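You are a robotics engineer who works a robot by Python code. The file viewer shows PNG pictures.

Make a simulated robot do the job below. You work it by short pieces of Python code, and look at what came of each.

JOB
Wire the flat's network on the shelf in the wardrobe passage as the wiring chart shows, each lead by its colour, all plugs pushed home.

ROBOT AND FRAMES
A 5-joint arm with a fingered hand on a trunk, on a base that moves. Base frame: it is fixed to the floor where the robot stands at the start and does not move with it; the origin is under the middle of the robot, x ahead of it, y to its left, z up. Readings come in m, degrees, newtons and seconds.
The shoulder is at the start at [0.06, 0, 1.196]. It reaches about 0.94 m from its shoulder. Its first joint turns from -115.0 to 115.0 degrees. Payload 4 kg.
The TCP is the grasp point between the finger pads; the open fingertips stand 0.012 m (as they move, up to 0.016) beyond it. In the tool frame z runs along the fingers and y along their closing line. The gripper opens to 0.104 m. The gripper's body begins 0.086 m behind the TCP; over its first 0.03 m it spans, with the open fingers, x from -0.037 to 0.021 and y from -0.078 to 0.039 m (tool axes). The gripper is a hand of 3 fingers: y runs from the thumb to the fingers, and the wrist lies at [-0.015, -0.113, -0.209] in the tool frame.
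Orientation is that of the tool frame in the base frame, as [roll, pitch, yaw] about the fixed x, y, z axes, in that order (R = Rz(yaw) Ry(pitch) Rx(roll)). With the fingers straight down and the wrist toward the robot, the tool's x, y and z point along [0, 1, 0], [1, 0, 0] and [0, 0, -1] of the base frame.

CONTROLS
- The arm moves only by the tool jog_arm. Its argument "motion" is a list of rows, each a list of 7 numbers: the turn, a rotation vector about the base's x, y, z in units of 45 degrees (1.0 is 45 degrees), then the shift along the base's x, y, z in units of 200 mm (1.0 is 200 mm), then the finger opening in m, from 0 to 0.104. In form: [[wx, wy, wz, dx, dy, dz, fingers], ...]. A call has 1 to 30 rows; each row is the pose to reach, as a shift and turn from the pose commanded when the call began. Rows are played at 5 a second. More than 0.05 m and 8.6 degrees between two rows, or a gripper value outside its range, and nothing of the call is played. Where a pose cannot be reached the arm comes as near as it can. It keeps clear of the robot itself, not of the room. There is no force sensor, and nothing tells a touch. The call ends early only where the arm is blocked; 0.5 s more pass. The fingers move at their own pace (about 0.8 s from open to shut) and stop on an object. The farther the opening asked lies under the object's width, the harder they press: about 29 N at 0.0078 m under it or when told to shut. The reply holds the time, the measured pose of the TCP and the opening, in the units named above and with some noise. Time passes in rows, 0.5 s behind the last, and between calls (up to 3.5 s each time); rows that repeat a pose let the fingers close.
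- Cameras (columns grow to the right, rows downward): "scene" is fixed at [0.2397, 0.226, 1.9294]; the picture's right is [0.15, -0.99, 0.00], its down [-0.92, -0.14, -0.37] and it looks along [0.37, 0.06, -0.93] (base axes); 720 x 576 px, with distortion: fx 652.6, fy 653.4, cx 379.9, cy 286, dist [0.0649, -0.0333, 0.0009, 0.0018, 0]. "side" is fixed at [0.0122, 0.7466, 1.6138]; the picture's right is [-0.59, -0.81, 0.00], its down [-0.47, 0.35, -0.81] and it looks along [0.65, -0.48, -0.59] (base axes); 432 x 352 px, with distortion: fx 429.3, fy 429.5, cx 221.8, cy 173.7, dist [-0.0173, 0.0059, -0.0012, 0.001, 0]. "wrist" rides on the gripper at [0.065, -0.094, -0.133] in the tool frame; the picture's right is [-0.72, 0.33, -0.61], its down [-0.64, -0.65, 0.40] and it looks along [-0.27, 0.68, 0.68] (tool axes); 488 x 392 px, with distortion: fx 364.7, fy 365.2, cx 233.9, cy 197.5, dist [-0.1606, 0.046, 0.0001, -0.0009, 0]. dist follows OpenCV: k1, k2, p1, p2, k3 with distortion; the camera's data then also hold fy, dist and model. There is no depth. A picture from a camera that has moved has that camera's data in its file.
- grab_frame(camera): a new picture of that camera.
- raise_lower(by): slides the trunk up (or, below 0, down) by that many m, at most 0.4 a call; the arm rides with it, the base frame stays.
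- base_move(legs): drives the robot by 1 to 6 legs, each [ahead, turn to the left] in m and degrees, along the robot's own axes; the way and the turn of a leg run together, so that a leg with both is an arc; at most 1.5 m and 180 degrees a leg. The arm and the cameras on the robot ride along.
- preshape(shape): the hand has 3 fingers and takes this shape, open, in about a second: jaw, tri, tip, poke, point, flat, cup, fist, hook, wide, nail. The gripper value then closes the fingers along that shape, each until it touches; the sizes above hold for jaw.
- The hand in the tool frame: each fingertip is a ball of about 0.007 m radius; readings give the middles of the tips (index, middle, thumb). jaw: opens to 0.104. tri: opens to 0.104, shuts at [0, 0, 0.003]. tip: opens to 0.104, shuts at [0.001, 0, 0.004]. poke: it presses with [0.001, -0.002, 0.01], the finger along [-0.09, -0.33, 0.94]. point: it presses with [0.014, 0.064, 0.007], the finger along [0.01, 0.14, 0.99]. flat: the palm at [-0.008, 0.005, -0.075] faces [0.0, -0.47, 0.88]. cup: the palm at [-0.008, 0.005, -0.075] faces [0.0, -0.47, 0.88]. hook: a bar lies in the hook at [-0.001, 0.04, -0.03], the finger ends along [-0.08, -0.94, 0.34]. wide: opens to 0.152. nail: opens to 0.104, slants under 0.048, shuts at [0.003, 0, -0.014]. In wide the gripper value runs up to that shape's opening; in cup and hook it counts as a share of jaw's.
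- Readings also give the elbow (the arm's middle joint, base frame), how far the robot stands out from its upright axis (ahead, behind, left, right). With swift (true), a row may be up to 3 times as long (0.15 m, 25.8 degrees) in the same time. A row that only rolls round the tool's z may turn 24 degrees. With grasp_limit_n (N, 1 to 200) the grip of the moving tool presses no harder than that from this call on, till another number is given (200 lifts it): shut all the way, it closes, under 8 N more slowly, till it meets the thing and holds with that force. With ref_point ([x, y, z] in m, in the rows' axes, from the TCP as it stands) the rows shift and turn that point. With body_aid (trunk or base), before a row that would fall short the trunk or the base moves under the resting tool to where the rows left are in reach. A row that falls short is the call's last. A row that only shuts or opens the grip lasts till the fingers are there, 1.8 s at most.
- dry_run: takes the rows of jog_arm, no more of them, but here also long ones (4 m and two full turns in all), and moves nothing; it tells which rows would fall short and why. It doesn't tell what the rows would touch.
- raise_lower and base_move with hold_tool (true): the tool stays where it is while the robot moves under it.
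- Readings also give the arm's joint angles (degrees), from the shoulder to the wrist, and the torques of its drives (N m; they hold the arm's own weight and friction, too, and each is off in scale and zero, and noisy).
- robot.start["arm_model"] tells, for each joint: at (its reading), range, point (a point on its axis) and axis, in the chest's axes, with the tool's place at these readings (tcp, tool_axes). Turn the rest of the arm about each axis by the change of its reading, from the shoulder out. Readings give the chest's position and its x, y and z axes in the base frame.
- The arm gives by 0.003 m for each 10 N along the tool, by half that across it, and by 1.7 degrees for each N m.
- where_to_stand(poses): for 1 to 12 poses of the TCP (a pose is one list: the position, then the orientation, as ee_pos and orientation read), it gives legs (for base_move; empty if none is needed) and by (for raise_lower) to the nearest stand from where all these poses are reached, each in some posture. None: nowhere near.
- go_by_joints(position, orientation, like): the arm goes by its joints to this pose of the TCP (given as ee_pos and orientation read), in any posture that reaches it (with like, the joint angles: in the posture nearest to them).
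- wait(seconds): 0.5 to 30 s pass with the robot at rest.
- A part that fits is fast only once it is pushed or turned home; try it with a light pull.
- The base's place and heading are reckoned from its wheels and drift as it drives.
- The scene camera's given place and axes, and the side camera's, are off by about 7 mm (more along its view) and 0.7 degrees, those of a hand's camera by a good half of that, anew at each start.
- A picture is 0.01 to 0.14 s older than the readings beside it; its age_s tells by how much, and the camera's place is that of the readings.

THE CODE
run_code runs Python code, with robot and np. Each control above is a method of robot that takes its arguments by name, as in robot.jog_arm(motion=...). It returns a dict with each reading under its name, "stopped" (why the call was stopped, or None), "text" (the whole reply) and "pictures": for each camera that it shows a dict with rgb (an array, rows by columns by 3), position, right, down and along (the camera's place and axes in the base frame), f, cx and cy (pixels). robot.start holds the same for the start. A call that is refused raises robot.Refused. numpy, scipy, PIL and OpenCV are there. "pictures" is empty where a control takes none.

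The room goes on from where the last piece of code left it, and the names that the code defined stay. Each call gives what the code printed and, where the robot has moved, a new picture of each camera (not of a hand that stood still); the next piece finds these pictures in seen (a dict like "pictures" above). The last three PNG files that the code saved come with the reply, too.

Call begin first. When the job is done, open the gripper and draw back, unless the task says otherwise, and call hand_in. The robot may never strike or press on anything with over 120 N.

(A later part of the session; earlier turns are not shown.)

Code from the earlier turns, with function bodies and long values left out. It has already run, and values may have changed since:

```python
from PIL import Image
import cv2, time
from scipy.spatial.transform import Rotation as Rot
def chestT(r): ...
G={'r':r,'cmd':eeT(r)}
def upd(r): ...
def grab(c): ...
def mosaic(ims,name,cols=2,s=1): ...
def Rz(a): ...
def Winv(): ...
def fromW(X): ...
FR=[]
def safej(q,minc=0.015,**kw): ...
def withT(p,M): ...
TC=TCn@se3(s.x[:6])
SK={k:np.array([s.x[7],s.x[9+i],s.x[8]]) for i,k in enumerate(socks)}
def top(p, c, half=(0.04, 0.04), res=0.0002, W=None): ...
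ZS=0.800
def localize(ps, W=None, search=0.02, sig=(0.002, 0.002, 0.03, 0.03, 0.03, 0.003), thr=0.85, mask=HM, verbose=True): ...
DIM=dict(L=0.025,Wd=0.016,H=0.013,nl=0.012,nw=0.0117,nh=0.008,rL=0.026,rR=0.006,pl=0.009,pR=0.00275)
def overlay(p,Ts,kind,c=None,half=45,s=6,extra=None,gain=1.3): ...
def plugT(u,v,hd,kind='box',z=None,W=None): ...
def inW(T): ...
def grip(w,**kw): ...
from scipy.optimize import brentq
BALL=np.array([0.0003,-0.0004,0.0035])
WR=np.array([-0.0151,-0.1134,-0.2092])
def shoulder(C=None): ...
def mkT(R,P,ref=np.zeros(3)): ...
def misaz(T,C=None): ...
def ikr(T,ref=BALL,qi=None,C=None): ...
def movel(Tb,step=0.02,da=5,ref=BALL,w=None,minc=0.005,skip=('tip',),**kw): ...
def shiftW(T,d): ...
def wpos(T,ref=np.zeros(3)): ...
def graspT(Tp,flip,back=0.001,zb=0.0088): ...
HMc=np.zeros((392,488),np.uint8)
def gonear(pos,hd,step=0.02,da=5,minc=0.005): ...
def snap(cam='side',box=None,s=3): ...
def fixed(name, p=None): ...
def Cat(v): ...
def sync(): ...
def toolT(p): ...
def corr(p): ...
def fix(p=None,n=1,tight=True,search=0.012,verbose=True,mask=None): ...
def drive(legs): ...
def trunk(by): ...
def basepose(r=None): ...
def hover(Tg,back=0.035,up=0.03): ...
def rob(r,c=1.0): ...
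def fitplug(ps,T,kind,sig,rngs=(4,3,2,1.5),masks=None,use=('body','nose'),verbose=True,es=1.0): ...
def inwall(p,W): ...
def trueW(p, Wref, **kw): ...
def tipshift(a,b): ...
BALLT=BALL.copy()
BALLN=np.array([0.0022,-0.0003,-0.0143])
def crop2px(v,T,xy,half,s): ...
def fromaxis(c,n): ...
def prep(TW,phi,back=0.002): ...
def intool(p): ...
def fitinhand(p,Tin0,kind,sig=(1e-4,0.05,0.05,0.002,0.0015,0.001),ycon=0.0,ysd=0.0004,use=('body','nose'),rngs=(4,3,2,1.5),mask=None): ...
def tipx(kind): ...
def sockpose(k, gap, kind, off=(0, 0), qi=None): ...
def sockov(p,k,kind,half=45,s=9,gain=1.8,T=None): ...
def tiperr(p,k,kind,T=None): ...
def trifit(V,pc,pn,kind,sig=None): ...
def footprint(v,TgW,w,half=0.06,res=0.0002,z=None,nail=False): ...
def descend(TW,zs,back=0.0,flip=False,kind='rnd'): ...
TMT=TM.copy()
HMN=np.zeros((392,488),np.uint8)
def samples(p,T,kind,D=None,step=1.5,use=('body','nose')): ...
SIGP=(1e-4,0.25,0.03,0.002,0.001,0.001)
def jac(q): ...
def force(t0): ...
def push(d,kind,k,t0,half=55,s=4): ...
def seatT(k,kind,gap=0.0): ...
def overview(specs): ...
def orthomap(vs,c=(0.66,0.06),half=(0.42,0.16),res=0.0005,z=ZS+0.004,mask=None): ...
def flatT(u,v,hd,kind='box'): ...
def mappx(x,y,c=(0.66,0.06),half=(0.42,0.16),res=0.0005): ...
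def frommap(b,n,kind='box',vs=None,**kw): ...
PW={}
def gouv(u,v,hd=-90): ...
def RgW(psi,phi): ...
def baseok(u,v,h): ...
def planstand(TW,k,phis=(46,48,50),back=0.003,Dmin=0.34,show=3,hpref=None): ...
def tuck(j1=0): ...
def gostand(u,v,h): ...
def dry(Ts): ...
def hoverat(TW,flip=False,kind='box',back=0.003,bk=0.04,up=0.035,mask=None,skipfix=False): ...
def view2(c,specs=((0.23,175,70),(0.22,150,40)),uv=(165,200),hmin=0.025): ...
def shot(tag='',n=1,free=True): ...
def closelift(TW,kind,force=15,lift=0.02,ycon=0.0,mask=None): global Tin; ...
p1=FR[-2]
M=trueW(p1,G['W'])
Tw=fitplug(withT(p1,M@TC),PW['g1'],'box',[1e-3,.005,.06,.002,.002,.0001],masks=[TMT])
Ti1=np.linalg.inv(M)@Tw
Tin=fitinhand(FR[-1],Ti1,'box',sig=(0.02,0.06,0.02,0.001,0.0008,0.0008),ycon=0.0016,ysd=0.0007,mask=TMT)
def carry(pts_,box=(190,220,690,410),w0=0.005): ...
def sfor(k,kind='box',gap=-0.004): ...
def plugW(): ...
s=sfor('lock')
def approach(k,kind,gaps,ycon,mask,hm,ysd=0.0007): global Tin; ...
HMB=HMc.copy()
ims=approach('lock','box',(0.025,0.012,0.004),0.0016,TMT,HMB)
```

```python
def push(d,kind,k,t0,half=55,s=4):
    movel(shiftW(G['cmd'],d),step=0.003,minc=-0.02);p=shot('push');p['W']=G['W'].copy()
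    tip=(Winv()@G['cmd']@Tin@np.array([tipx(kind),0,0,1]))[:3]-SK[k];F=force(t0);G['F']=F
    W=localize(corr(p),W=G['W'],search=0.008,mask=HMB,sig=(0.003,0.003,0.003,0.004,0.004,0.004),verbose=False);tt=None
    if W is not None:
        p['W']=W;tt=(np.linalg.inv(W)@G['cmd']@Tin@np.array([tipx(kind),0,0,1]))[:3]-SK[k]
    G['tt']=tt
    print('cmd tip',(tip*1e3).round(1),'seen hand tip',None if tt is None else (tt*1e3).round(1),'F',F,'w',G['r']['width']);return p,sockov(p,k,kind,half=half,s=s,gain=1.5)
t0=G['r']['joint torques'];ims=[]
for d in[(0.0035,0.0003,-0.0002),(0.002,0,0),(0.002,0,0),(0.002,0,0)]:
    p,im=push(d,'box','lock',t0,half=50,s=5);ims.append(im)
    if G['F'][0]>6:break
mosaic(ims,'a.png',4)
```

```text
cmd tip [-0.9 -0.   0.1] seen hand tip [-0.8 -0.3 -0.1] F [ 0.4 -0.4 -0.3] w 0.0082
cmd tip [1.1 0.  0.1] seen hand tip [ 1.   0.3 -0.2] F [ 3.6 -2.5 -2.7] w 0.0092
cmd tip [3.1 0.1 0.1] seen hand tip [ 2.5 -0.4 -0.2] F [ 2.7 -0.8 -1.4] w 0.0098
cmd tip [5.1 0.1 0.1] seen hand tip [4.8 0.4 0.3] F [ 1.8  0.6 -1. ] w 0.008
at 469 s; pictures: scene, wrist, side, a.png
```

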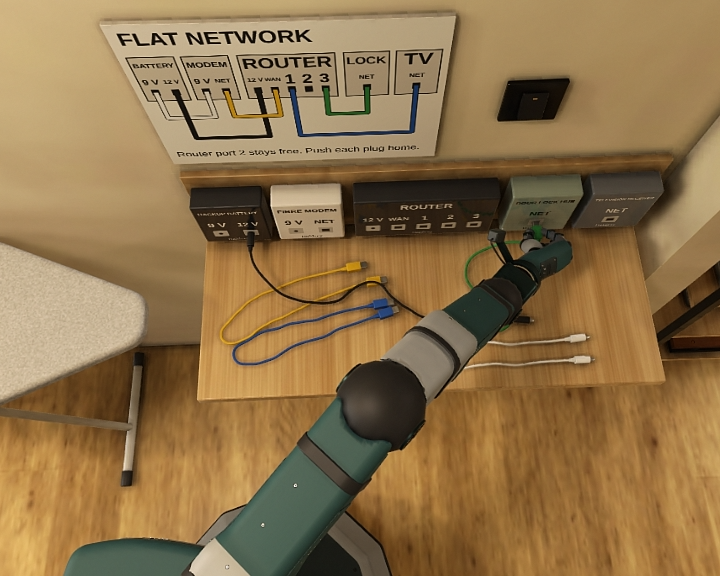

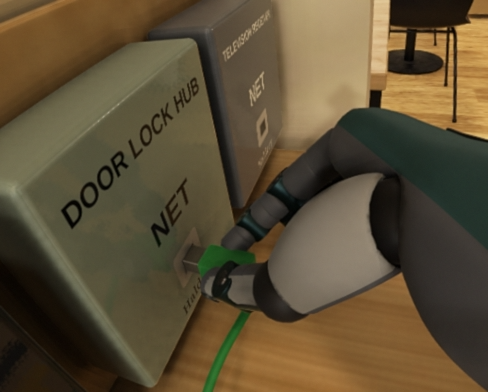

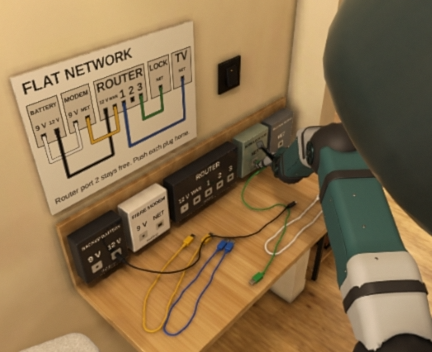

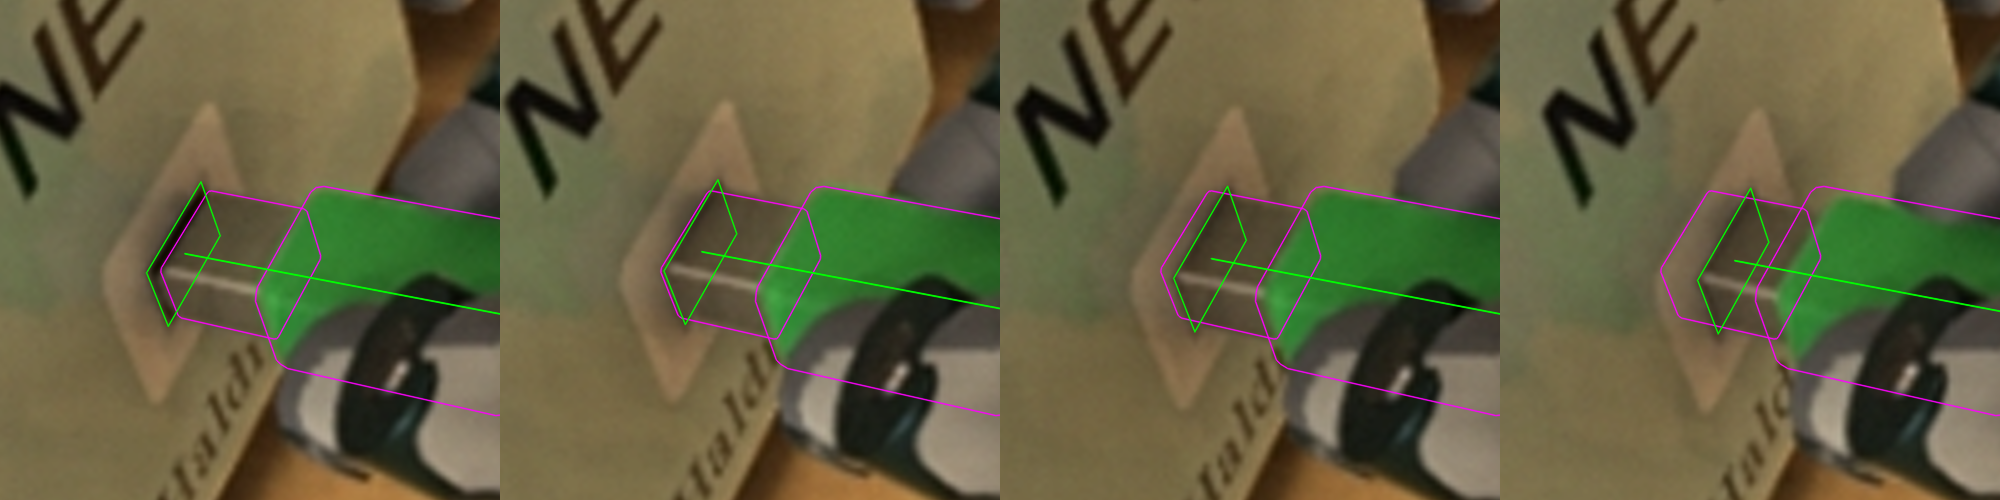

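```python
print(G['r']['fingertips'][::2],[ (f['r']['fingertips'][::2]) for f in FR[-5:]])
T1=fitinhand(p,Tin,'box',sig=(0.1,0.15,0.05,0.003,0.002,0.003),ycon=0.0016,ysd=0.001,mask=TMT,use=('body',),rngs=(5,4,3,2,1.5));tiperr(p,'lock','box',T1)
mosaic([overlay(intool(f),[Tin,T1][:1+(f is p)],'box',half=50,s=8,gain=1.9) for f in(FR[-5],p)],'a.png')
```

```text
[[-0.0006, 0.0125, 0.0032], [0.0, -0.0124, 0.0035]] [[[-0.0006, 0.0136, 0.0041], [0.0017, -0.0115, 0.0023]], [[-0.0006, 0.0136, 0.0041], [0.0017, -0.0115, 0.0023]], [[-0.0006, 0.0136, 0.0041], [0.003, -0.0119, 0.0032]], [[-0.0001, 0.0142, 0.0035], [0.0007, -0.0111, 0.0034]], [[-0.0006, 0.0125, 0.0032], [0.0, -0.0124, 0.0035]]]
inhand n 79 med 0.23 d deg [ 5.2 -0.4 -0.7] mm [-1.61 -0.24 -1.41] | centre [-2.9  1.9  7.2] axis [0.651 0.042 0.758] phi_rel 49.4
tip-socket mm (u,v,z) [ 3.17 -0.18 -0.9 ] rpy [ 5.1 -0.6 -1.5]
at 469 s; pictures: a.png
```

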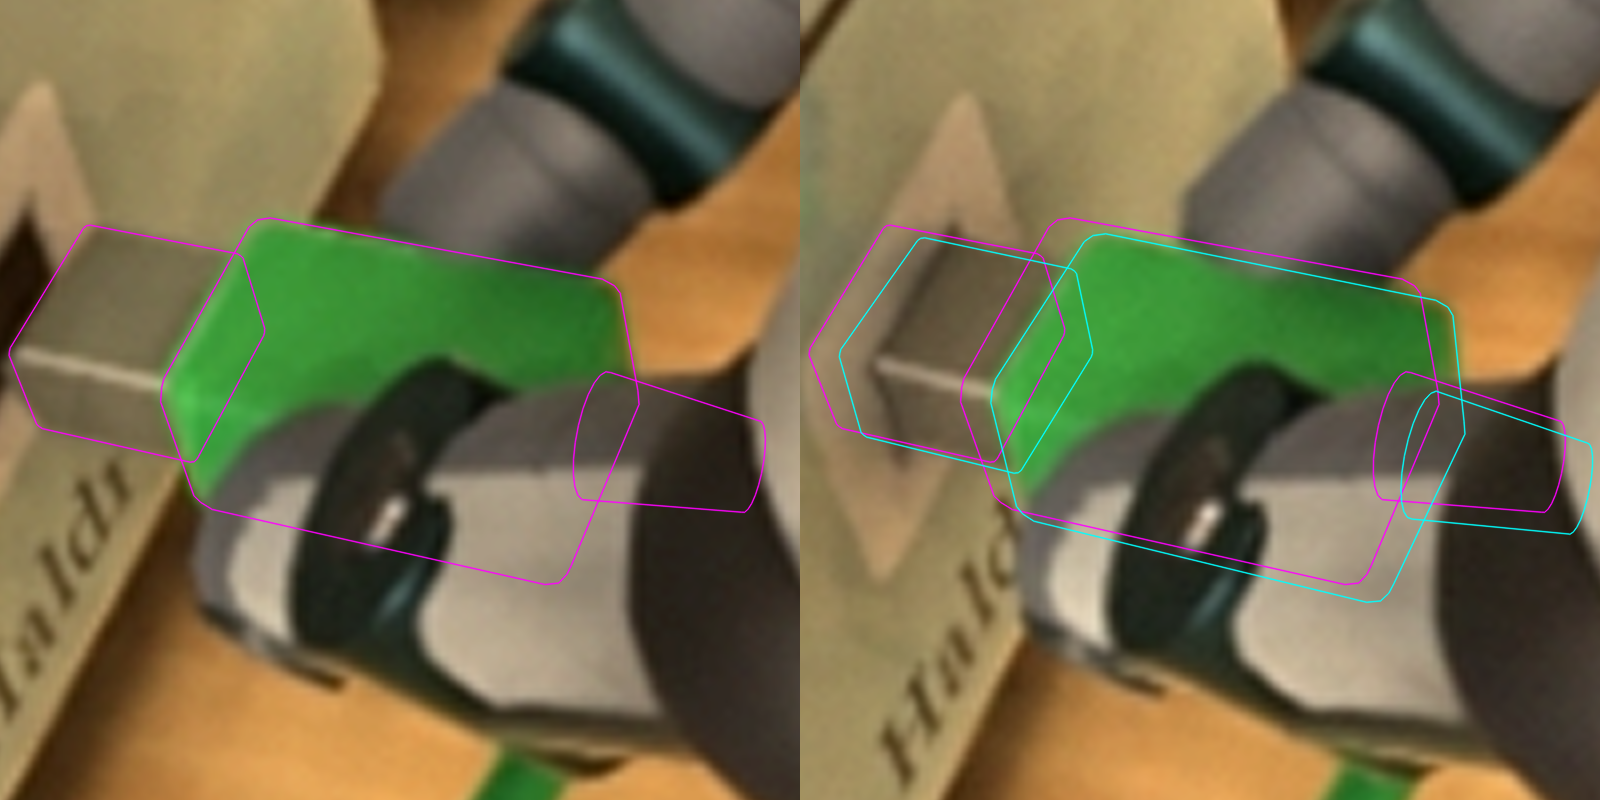

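```python
grip(0.0,grasp_limit_n=15);ims=[]
for d in[(0.001,0,-0.0012),(0.002,0,-0.0005),(0.002,0,0)]:
    p,im=push(d,'box','lock',t0,half=50,s=6);ims.append(im)
    if G['r']['width']<0.006:break
mosaic(ims,'a.png',4)
```

```text
cmd tip [ 6.1  0.1 -1.1] seen hand tip [ 5.2  0.2 -0.2] F [ 3.9 -1.  -2.3] w 0.0091
cmd tip [ 8.1  0.1 -1.6] seen hand tip [ 5.8  0.6 -0.4] F [ 6.4  0.1 -2.7] w 0.0093
cmd tip [10.1  0.2 -1.6] seen hand tip [ 7.7  0.7 -0.6] F [ 5.7  0.3 -2.7] w 0.0093
at 473 s; pictures: scene, wrist, side, a.png
```

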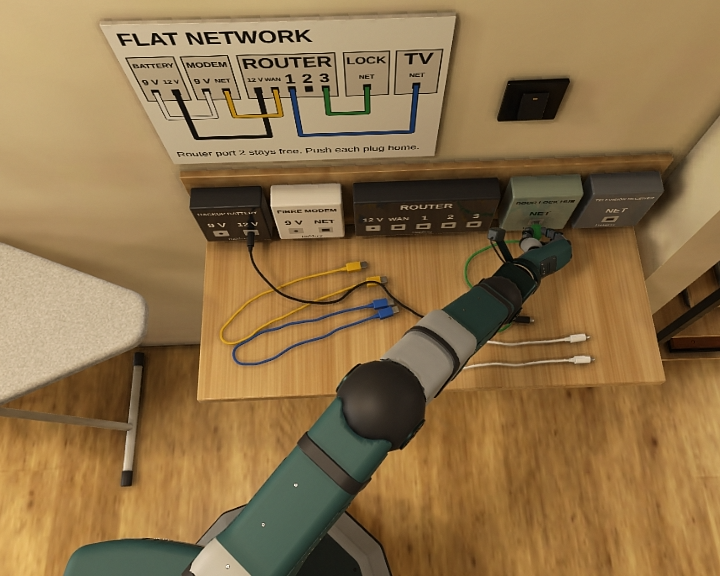

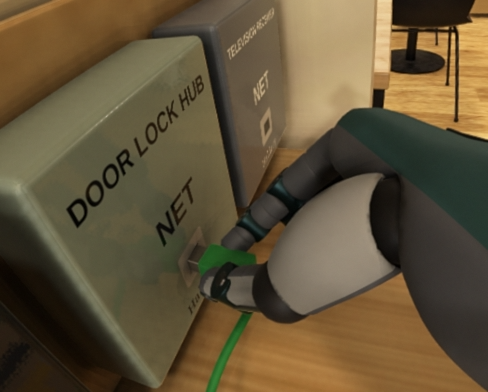

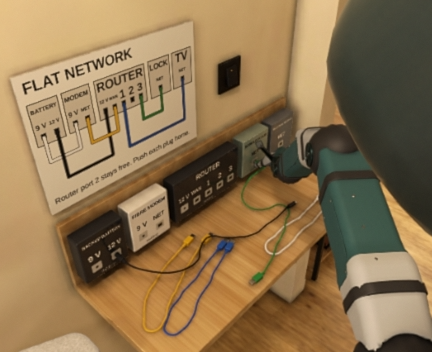

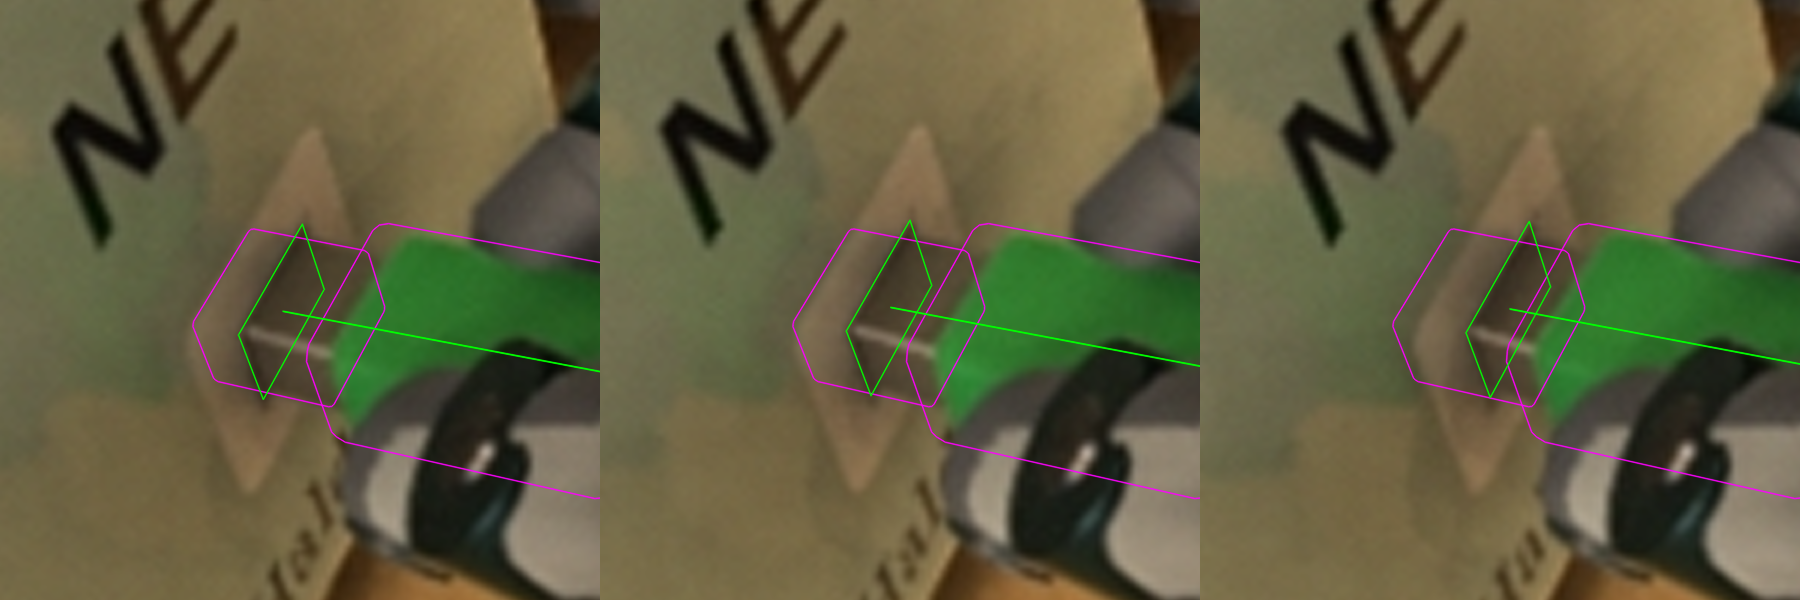

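```python
ims=[]
for i in range(5):
    p,im=push((0.002,0,0),'box','lock',t0,half=45,s=5);ims.append(im)
    if G['r']['width']<0.006 or G['F'][0]>11:break
mosaic(ims,'a.png',4)
```

```text
cmd tip [12.1  0.2 -1.6] seen hand tip [ 8.9  0.5 -0.3] F [ 8.2 -0.1 -3.2] w 0.0094
cmd tip [14.1  0.3 -1.5] seen hand tip [10.2  0.4 -0. ] F [10.   0.2 -3.3] w 0.0094
localize: too few 1 0
cmd tip [16.2  0.3 -1.5] seen hand tip None F [11.6  1.1 -2.5] w 0.0094
at 476 s; pictures: scene, wrist, side, a.png
```

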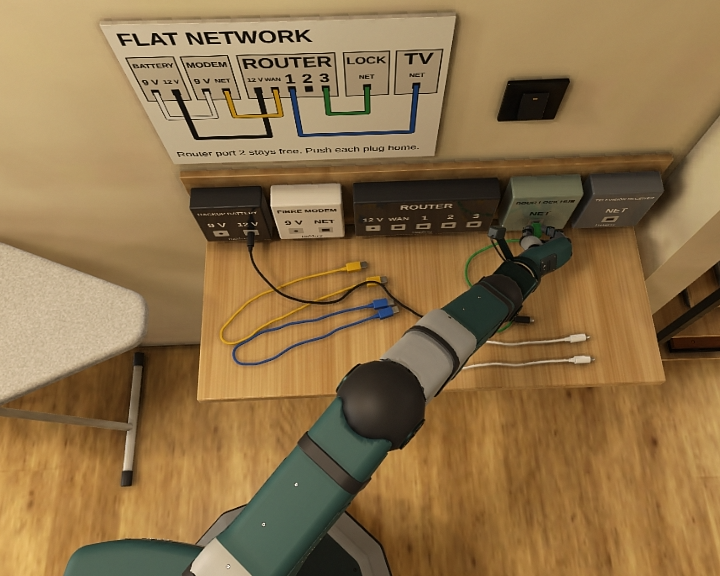

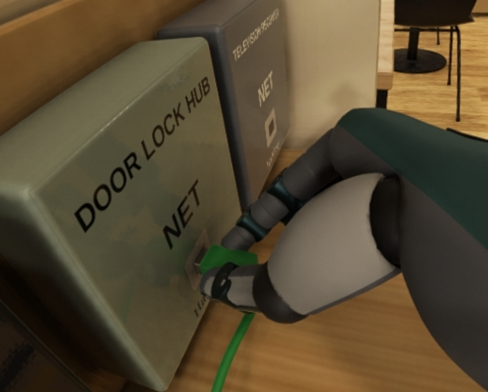

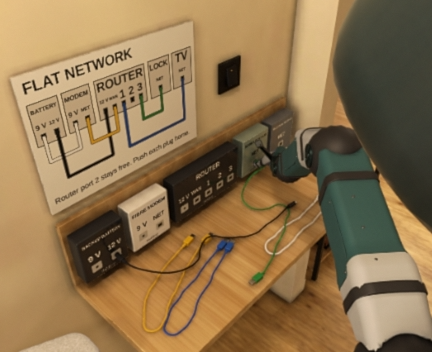

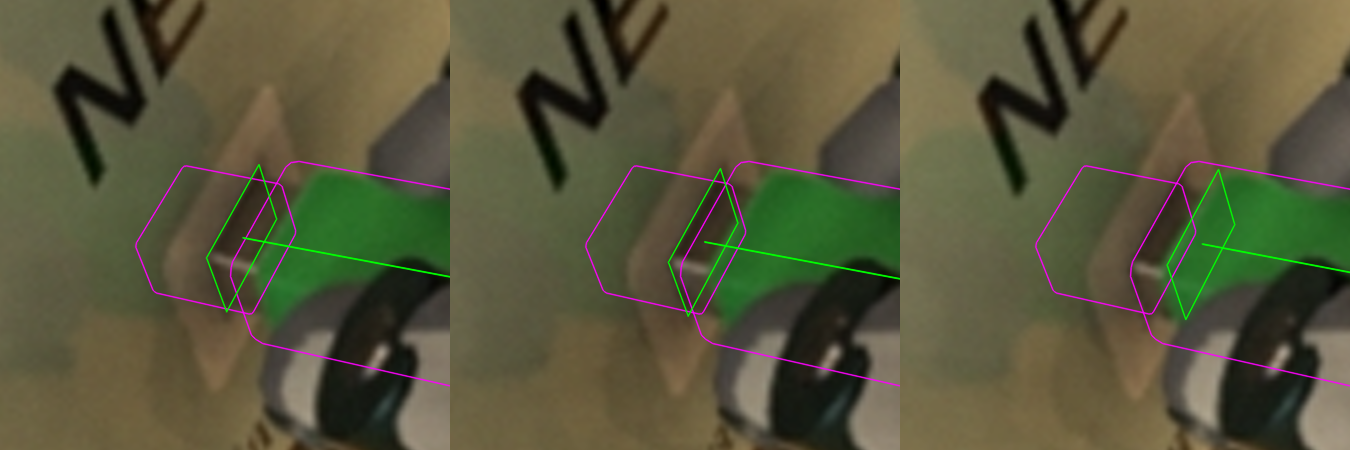

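```python
def fitseat(p,k,kind,gap0,mask):
    T=fitplug(inwall(p,p['W']),seatT(k,kind,gap0),kind,[.02,.05,.03,.003,.0003,.0003],masks=[mask],use=('body',),rngs=(5,4,3,2,1.5))
    L=DIM['L'] if kind=='box' else DIM['rL'];d=(T@np.array([L/2,0,0,1]))[:3]-SK[k];print('gap mm %.2f'%(-d[0]*1e3),'off',(d[1:]*1e3).round(1),'rpy',Rot.from_matrix(T[:3,:3]).as_euler('xyz',degrees=True).round(1));return T
movel(shiftW(G['cmd'],(-0.005,0,0.001)),step=0.003,minc=-0.02)
grip(0.024);p=fix(shot('push',2),mask=HMB)
TMO=np.zeros((392,488),np.uint8);cv2.fillPoly(TMO,[np.array([(192,296),(198,283),(212,274),(224,273),(232,277),(250,276),(264,270),(270,235),(488,235),(488,392),(200,392)])],1)
Ts=fitseat(p,'lock','box',0.003,TMO)
Image.fromarray(overlay(inwall(p,p['W']),Ts,'box',half=50,s=8,gain=1.9)).save('a.png')
```

```text
loc n 6 rms px 0.06 rot [ 0.02  0.05 -0.  ] shift mm [ 0.1 -1.2 -0.4] 
fit n 52 med px 0.36 d deg [ 0.3  1.3 -0.3] mm [-0.94  0.45 -0.41]
gap mm 3.94 off [ 0.4 -0.7] rpy [ 0.3  1.3 -0.3]
at 478 s; pictures: scene, wrist, side, a.png
```

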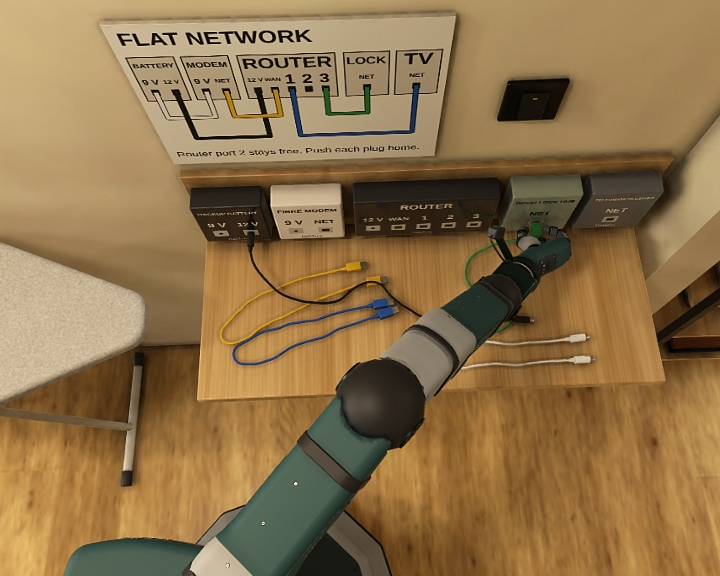

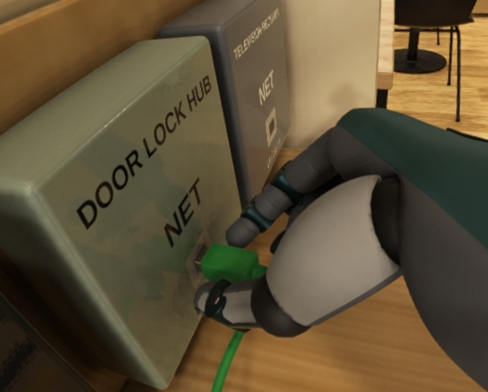

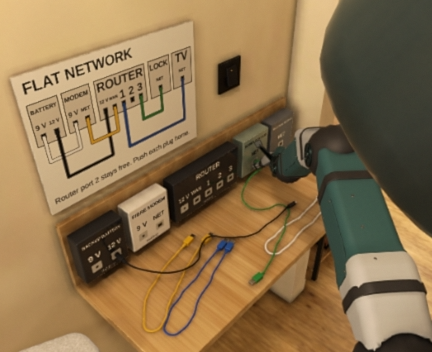

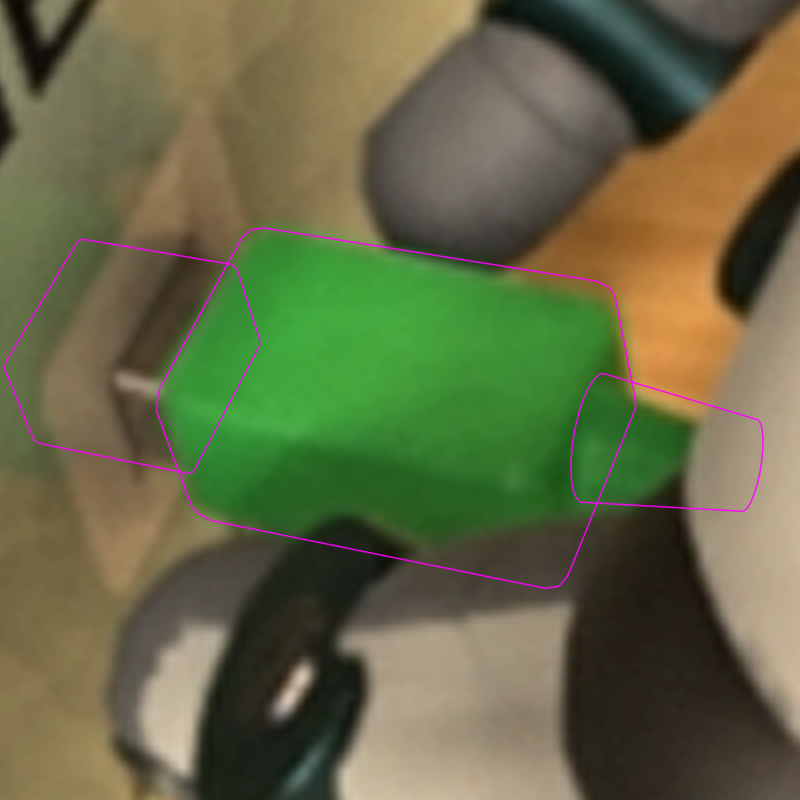

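```python
def regrip(Ts,back=0.003,force_=29,yoff=0.001):
    global Tin
    T=G['cmd'].copy();P=fromW((Ts@np.array([-back,0,0,1]))[:3]);T=mkT(T[:3,:3],P,BALL+np.array([0,yoff,0]));movel(T,step=0.004,minc=-0.02)
    p=fix(shot('push'),mask=HMB);t0=list(G['r']['joint torques']);Tin=np.linalg.inv(Winv()@G['cmd'])@Ts;print('ball-plug',(wpos(G['cmd'],BALL)-Ts[:3,3]).round(4))
    grip(0.0,grasp_limit_n=force_);upd(robot.wait(seconds=0.5));print('w',G['r']['width'],'F',force(t0));return t0
def home(k,kind,t0,fmax=19,n=9,step=0.002,wmin=0.005):
    ims=[]
    for i in range(n):
        p,im=push((step,0,0),kind,k,t0,half=45,s=4);ims.append(im)
        if G['tt'] is not None:G['Wlag']=p['W']
        if G['r']['width']<wmin or G['F'][0]>fmax:break
    mosaic(ims,'a.png',5)
def push(d,kind,k,t0,half=55,s=4):
    movel(shiftW(G['cmd'],d),step=0.003,minc=-0.02);p=shot('push');p['W']=G['W'].copy()
    tip=(Winv()@G['cmd']@Tin@np.array([tipx(kind),0,0,1]))[:3]-SK[k];F=force(t0);G['F']=F
    Wg=G['W'].copy();Wg[:3,3]+=G['W'][:3,0]*max(0,F[0])*0.0004
    W=localize(corr(p),W=Wg,search=0.008,mask=HMB,sig=(0.005,0.005,0.005,0.004,0.004,0.004),verbose=False);tt=None
    if W is not None:
        p['W']=W;tt=(np.linalg.inv(W)@G['cmd']@Tin@np.array([tipx(kind),0,0,1]))[:3]-SK[k]
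    G['tt']=tt
    print('cmd tip',(tip*1e3).round(1),'seen hand tip',None if tt is None else (tt*1e3).round(1),'F',F,'w',G['r']['width']);return p,sockov(p,k,kind,half=half,s=s,gain=1.5)
t0=regrip(seatT('lock','box',0.0035))
home('lock','box',t0,fmax=17)
```

```text
loc n 7 rms px 0.06 rot [-0.04  0.07 -0.08] shift mm [0.2 0.2 0.6] 
ball-plug [-0.0029  0.001  -0.0006]
w 0.0101 F [-2.1  1.9  0.4]
cmd tip [10.5  0.   0. ] seen hand tip [ 8.8 -0.6  0. ] F [ 2.5  1.5 -0.1] w 0.0101
cmd tip [12.5  0.1  0. ] seen hand tip [ 9.4 -0.7  0.2] F [6.1 2.7 1.2] w 0.0095
cmd tip [14.5  0.1  0. ] seen hand tip [11.7 -0.5  0.2] F [8.1 1.2 0.4] w 0.0096
cmd tip [16.5  0.1  0.1] seen hand tip [13.3 -0.2  0.1] F [7.6 2.  0.8] w 0.0096
cmd tip [18.5  0.2  0.1] seen hand tip [14.2 -0.5 -0.1] F [9.8 0.9 1.1] w 0.0096
cmd tip [20.5  0.2  0.1] seen hand tip [14.6 -0.3 -0.1] F [13.4  1.6  1.1] w 0.0096
cmd tip [22.5  0.3  0.1] seen hand tip [15.3 -0.4  0.2] F [16.1 -0.8 -0.4] w 0.0096
cmd tip [24.5  0.3  0.1] seen hand tip [15.8 -0.4  0.3] F [18.1 -0.1  0. ] w 0.0096
at 490 s; pictures: scene, wrist, side, a.png
```

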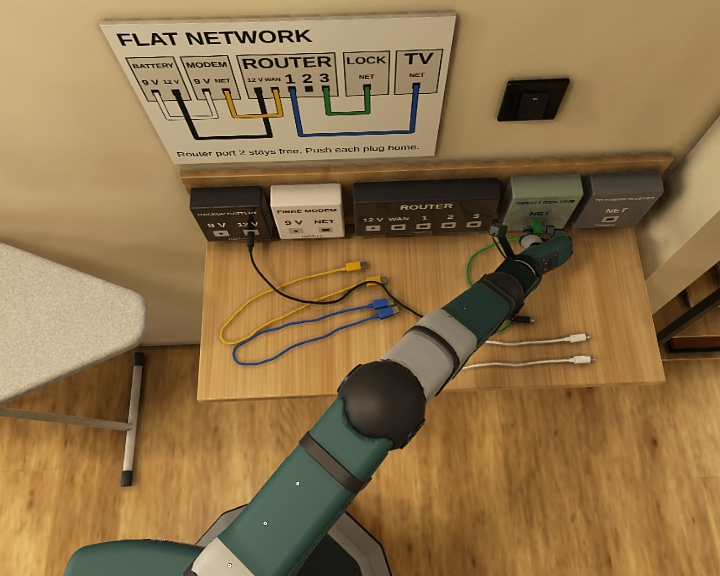

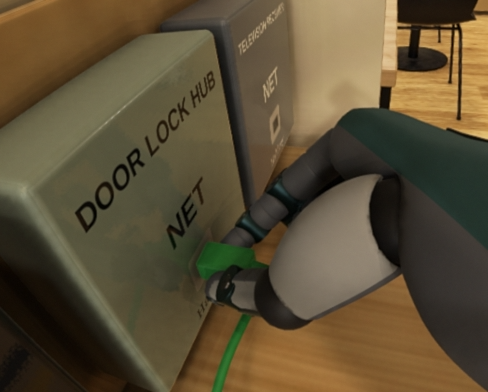

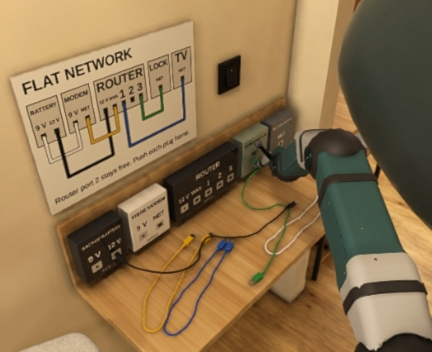

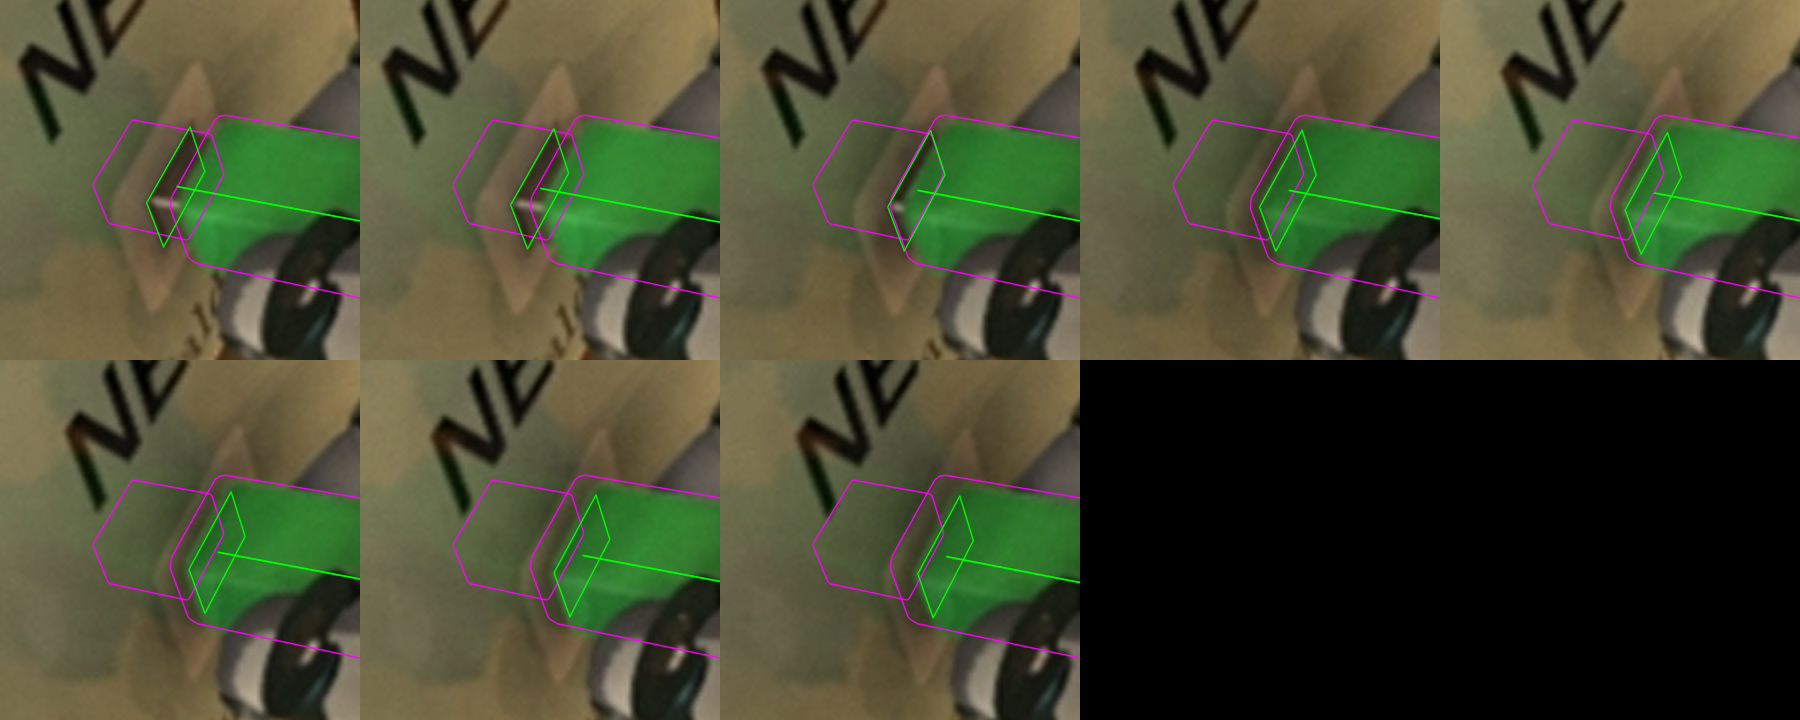

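```python
def pulltest(k,kind,t0,fpull=-3.0):
    F=G['F'][0];p,im=push((-F*0.00045,0,0),kind,k,t0,half=45,s=5);ims=[im];d=0
    for i in range(6):
        if G['F'][0]<fpull:break
        p,im=push((-0.0012,0,0),kind,k,t0,half=45,s=5);d+=1
    ims.append(im);movel(shiftW(G['cmd'],(-G['F'][0]*0.0005+0.001,0,0)),step=0.003,minc=-0.02);return ims
def release(k,kind,ims=(),w=0.024,mask=None,hm=None):
    grip(w);Tz=G['cmd'].copy();Tz[:3,3]-=Tz[:3,2]*0.022;Tz=shiftW(Tz,(0,0,0.004));movel(Tz,step=0.008,minc=-0.02)
    p=fix(shot('push',2),mask=HMB if hm is None else hm);Ts=fitseat(p,k,kind,0.0,TMO if mask is None else mask)
    mosaic(list(ims)+[overlay(inwall(p,p['W']),seatT(k,kind),kind,half=45,s=5,gain=1.9)],'a.png',3)
    Tz=G['cmd'].copy();Tz[:3,3]-=Tz[:3,2]*0.02;movel(shiftW(Tz,(0,0,0.03)),step=0.012,minc=-0.02);return Ts
ims=pulltest('lock','box',t0);Ts=release('lock','box',ims)
```

```text
cmd tip [16.4  0.2  0.1] seen hand tip [14.3 -0.3  0.3] F [4.8 0.7 0.2] w 0.0095
cmd tip [15.2  0.1  0.1] seen hand tip [14.2 -0.4  0.2] F [1.1 2.5 1.7] w 0.0095
cmd tip [14.   0.1  0. ] seen hand tip [13.8 -0.2  0.1] F [-2.1  3.4  0.2] w 0.0094
cmd tip [12.8  0.1  0. ] seen hand tip [13.6 -0.3  0. ] F [-4.4  2.9  0.5] w 0.0094
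loc n 7 rms px 0.04 rot [-0.03 -0.05  0.03] shift mm [-0.1  0.1  0.1] 
fit n 60 med px 0.30 d deg [-0.2  0.7 -0. ] mm [-0.14  0.25 -0.25]
gap mm 0.14 off [ 0.2 -0.4] rpy [-0.2  0.7 -0. ]
at 501 s; pictures: scene, wrist, side, a.png
```

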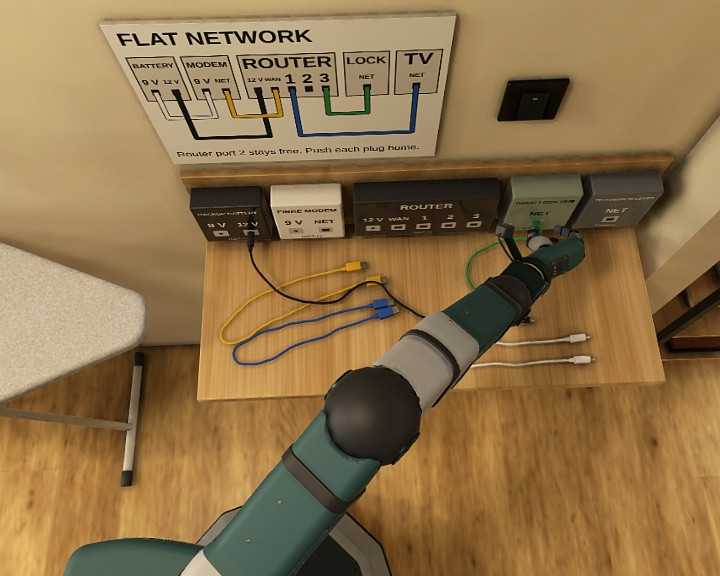

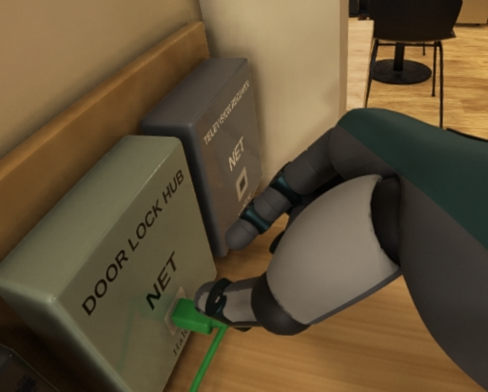

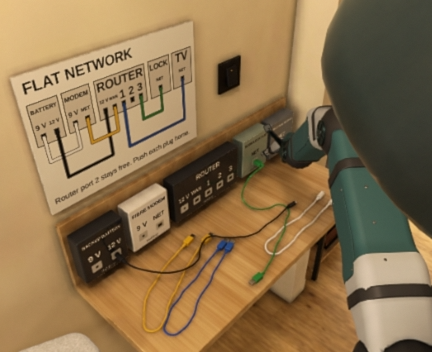

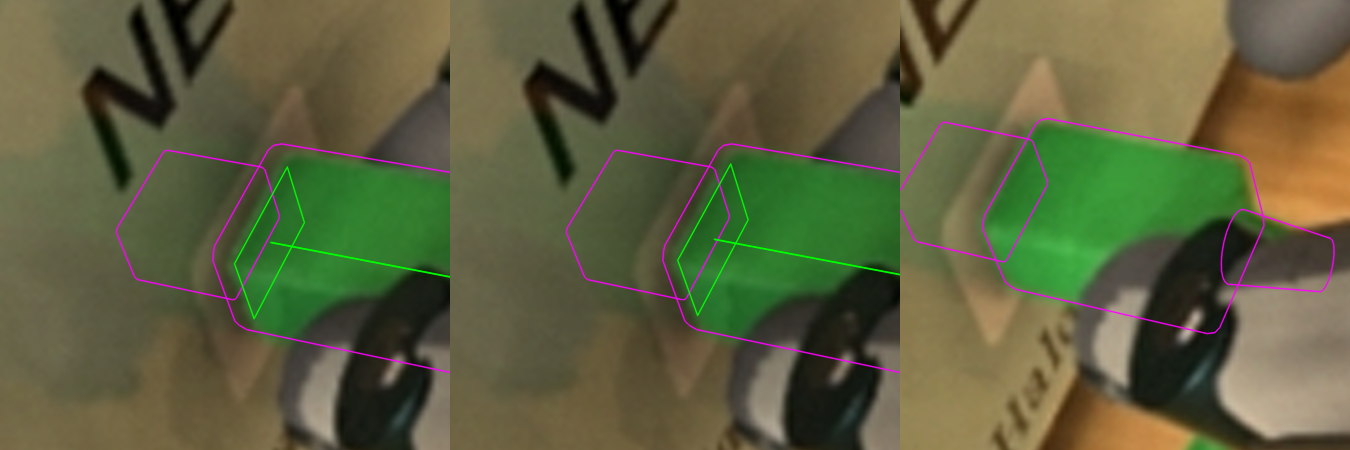

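```python
tuck(20)
def scenemap(name='a.png',n=2,c=(0.66,0.06),half=(0.42,0.16)):
    ps=[grab('scene') for i in range(n)];p=dict(ps[0]);p['rgb']=np.mean([q['rgb'].astype(float) for q in ps],0).astype(np.uint8)
    v=fixed('scene',p);im=top(v,(*c,ZS+0.005),half,0.0005,W=np.eye(4));im=(im*1.15).clip(0,255).astype(np.uint8);ny,nx=im.shape[:2];res=0.0005
    for vv in np.arange(-0.35,0.5,0.05):
        x=int((nx-1)/2-(vv-c[1])/res);cv2.line(im,(x,ny-10),(x,ny),(255,255,255),1);cv2.putText(im,'%.2f'%vv,(x-18,ny-14),0,0.45,(255,255,255),1,cv2.LINE_AA)
    for uu in np.arange(0.55,0.85,0.05):
        y=int((ny-1)/2-(uu-c[0])/res);cv2.line(im,(0,y),(10,y),(255,255,255),1);cv2.putText(im,'%.2f'%uu,(12,y+4),0,0.45,(255,255,255),1,cv2.LINE_AA)
    Image.fromarray(im).save(name);return v
safej([70,-5,0,125,0,40,60]);SM=scenemap()
```

```text
at 509 s; pictures: scene, wrist, side, a.png
```

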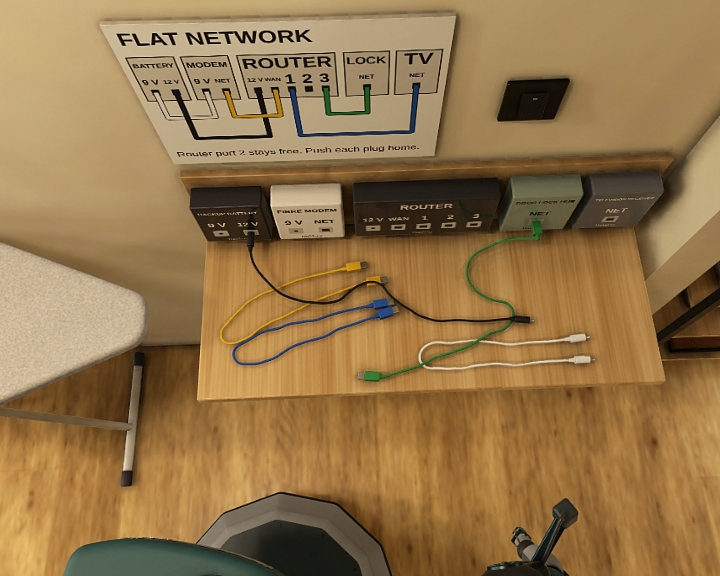

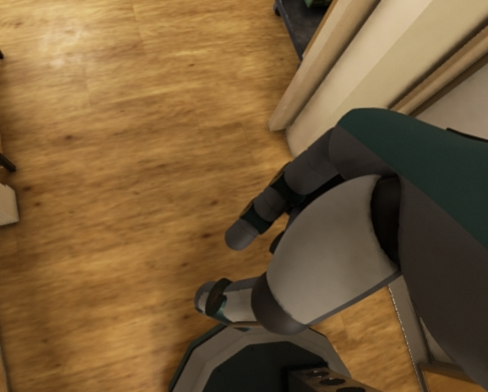

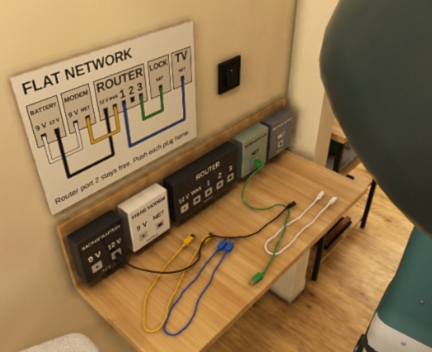

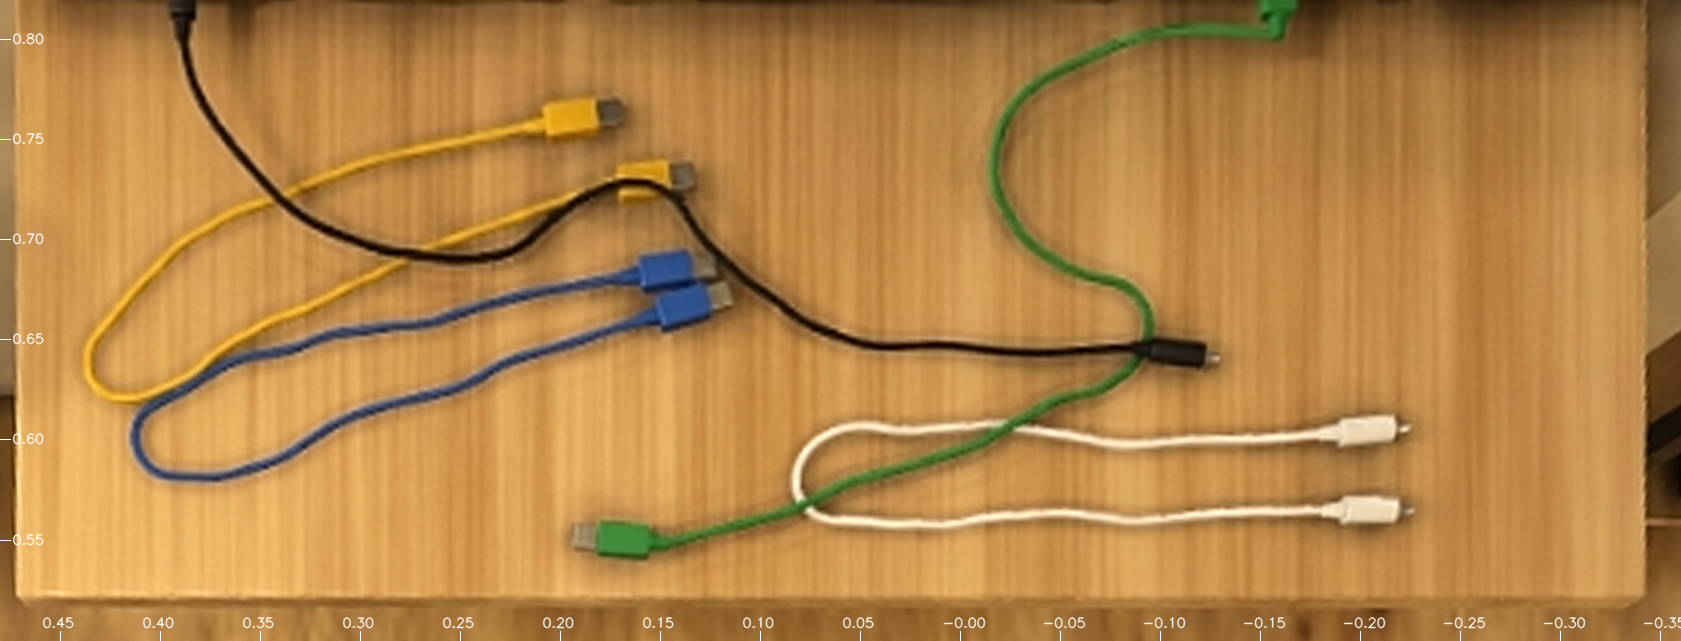

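```python
PW['k2']=frommap((1180,355),(1220,359),'rnd')
safej([25,-5,0,125,0,40,60])
V=view2(PW['k2'][:3,3],((0.22,175,60),(0.22,140,20)))
PW['k2']=fitplug(V,PW['k2'],'rnd',[1e-4,.1,.1,.004,.004,.002],masks=[HMc]*2,use=('body',),rngs=(8,5,3,2,1.5));print(inW(G['W']@PW['k2']))
Tg,phi=graspT(G['W']@PW['k2'],True,0.002,0.011);print(phi,ikr(Tg)[0])
mosaic([overlay(o,PW['k2'],'rnd',half=50,s=6,gain=1.7) for o in V],'a.png',4)
```

```text
uvz [ 0.6425 -0.11    0.8061] rpy [  0.    0.  -95.7]
resync 3.1 mm 0.07 deg
localize: too few 0 0
resync 3.3 mm 0.36 deg
localize: too few 0 0
fit n 136 med px 0.16 d deg [-0.   1.9 -0.5] mm [-3.12 -0.6   3.15]
uvz [ 0.6422 -0.1068  0.8093] rpy [ -0.    1.9 -96.3]
-37.45231915954387 [ 32.0484  55.8846   0.      93.6868   0.     -20.2397 -51.9575]
at 518 s; pictures: scene, wrist, side, a.png
```

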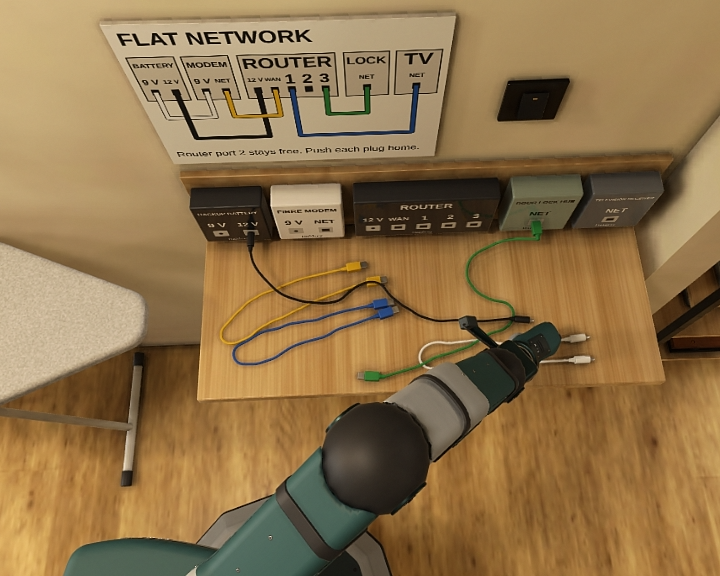

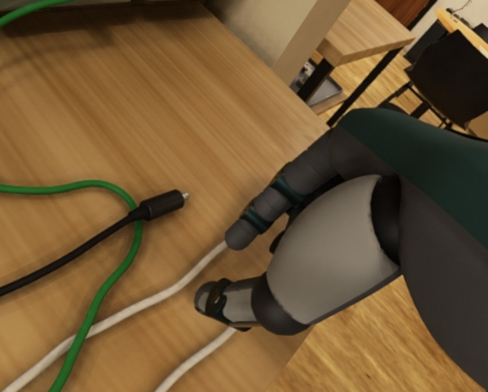

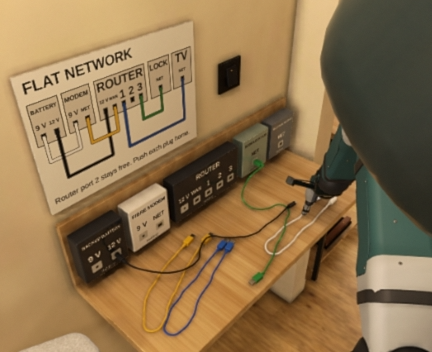

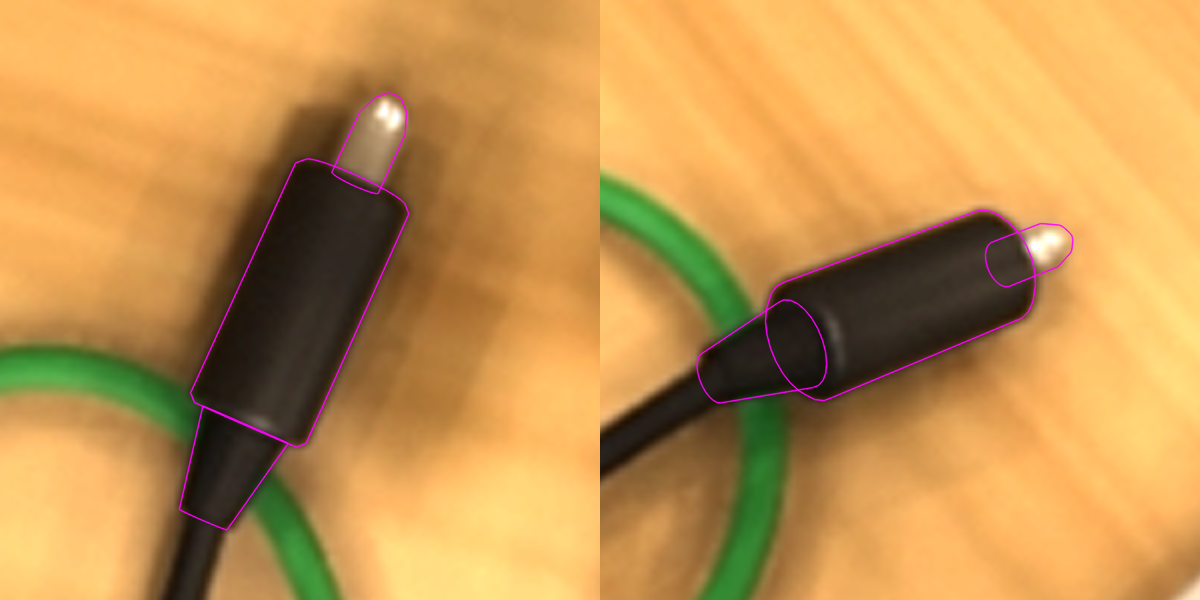

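```python
def shape(s,w):
    r=upd(robot.preshape(shape=s));G['w']=0.104;BALL[:]=BALLN if s=='nail' else BALLT;grip(w)
movel(shiftW(G['cmd'],(0,0,0.04)));shape('nail',0.023)
PW['k2']=flatT(*PW['k2'][:2,3],-96.3,'rnd');PW['k2'][2,3]=0.807
PW['k2']=hoverat(PW['k2'],flip=True,kind='rnd',back=0.002,bk=0.02,up=0.03,mask=HMN)
```

```text
phi -38.609176960785774
[ 34.1  55.9   0.   89.8   0.  -17.1 -53.9] (0.0218, 'tip-shelf')
loc n 2 rms px 0.06 rot [ 0.01 -0.01 -0.  ] shift mm [-1.1 -1.1  2.2] 
fit n 85 med px 0.15 d deg [-0.   0.1 -3.7] mm [-1.28  1.5   0.01]
uvz [ 0.6438 -0.1057  0.807 ] rpy [  -0.     0.1 -100. ]
at 526 s; pictures: scene, wrist, side, a.png
```

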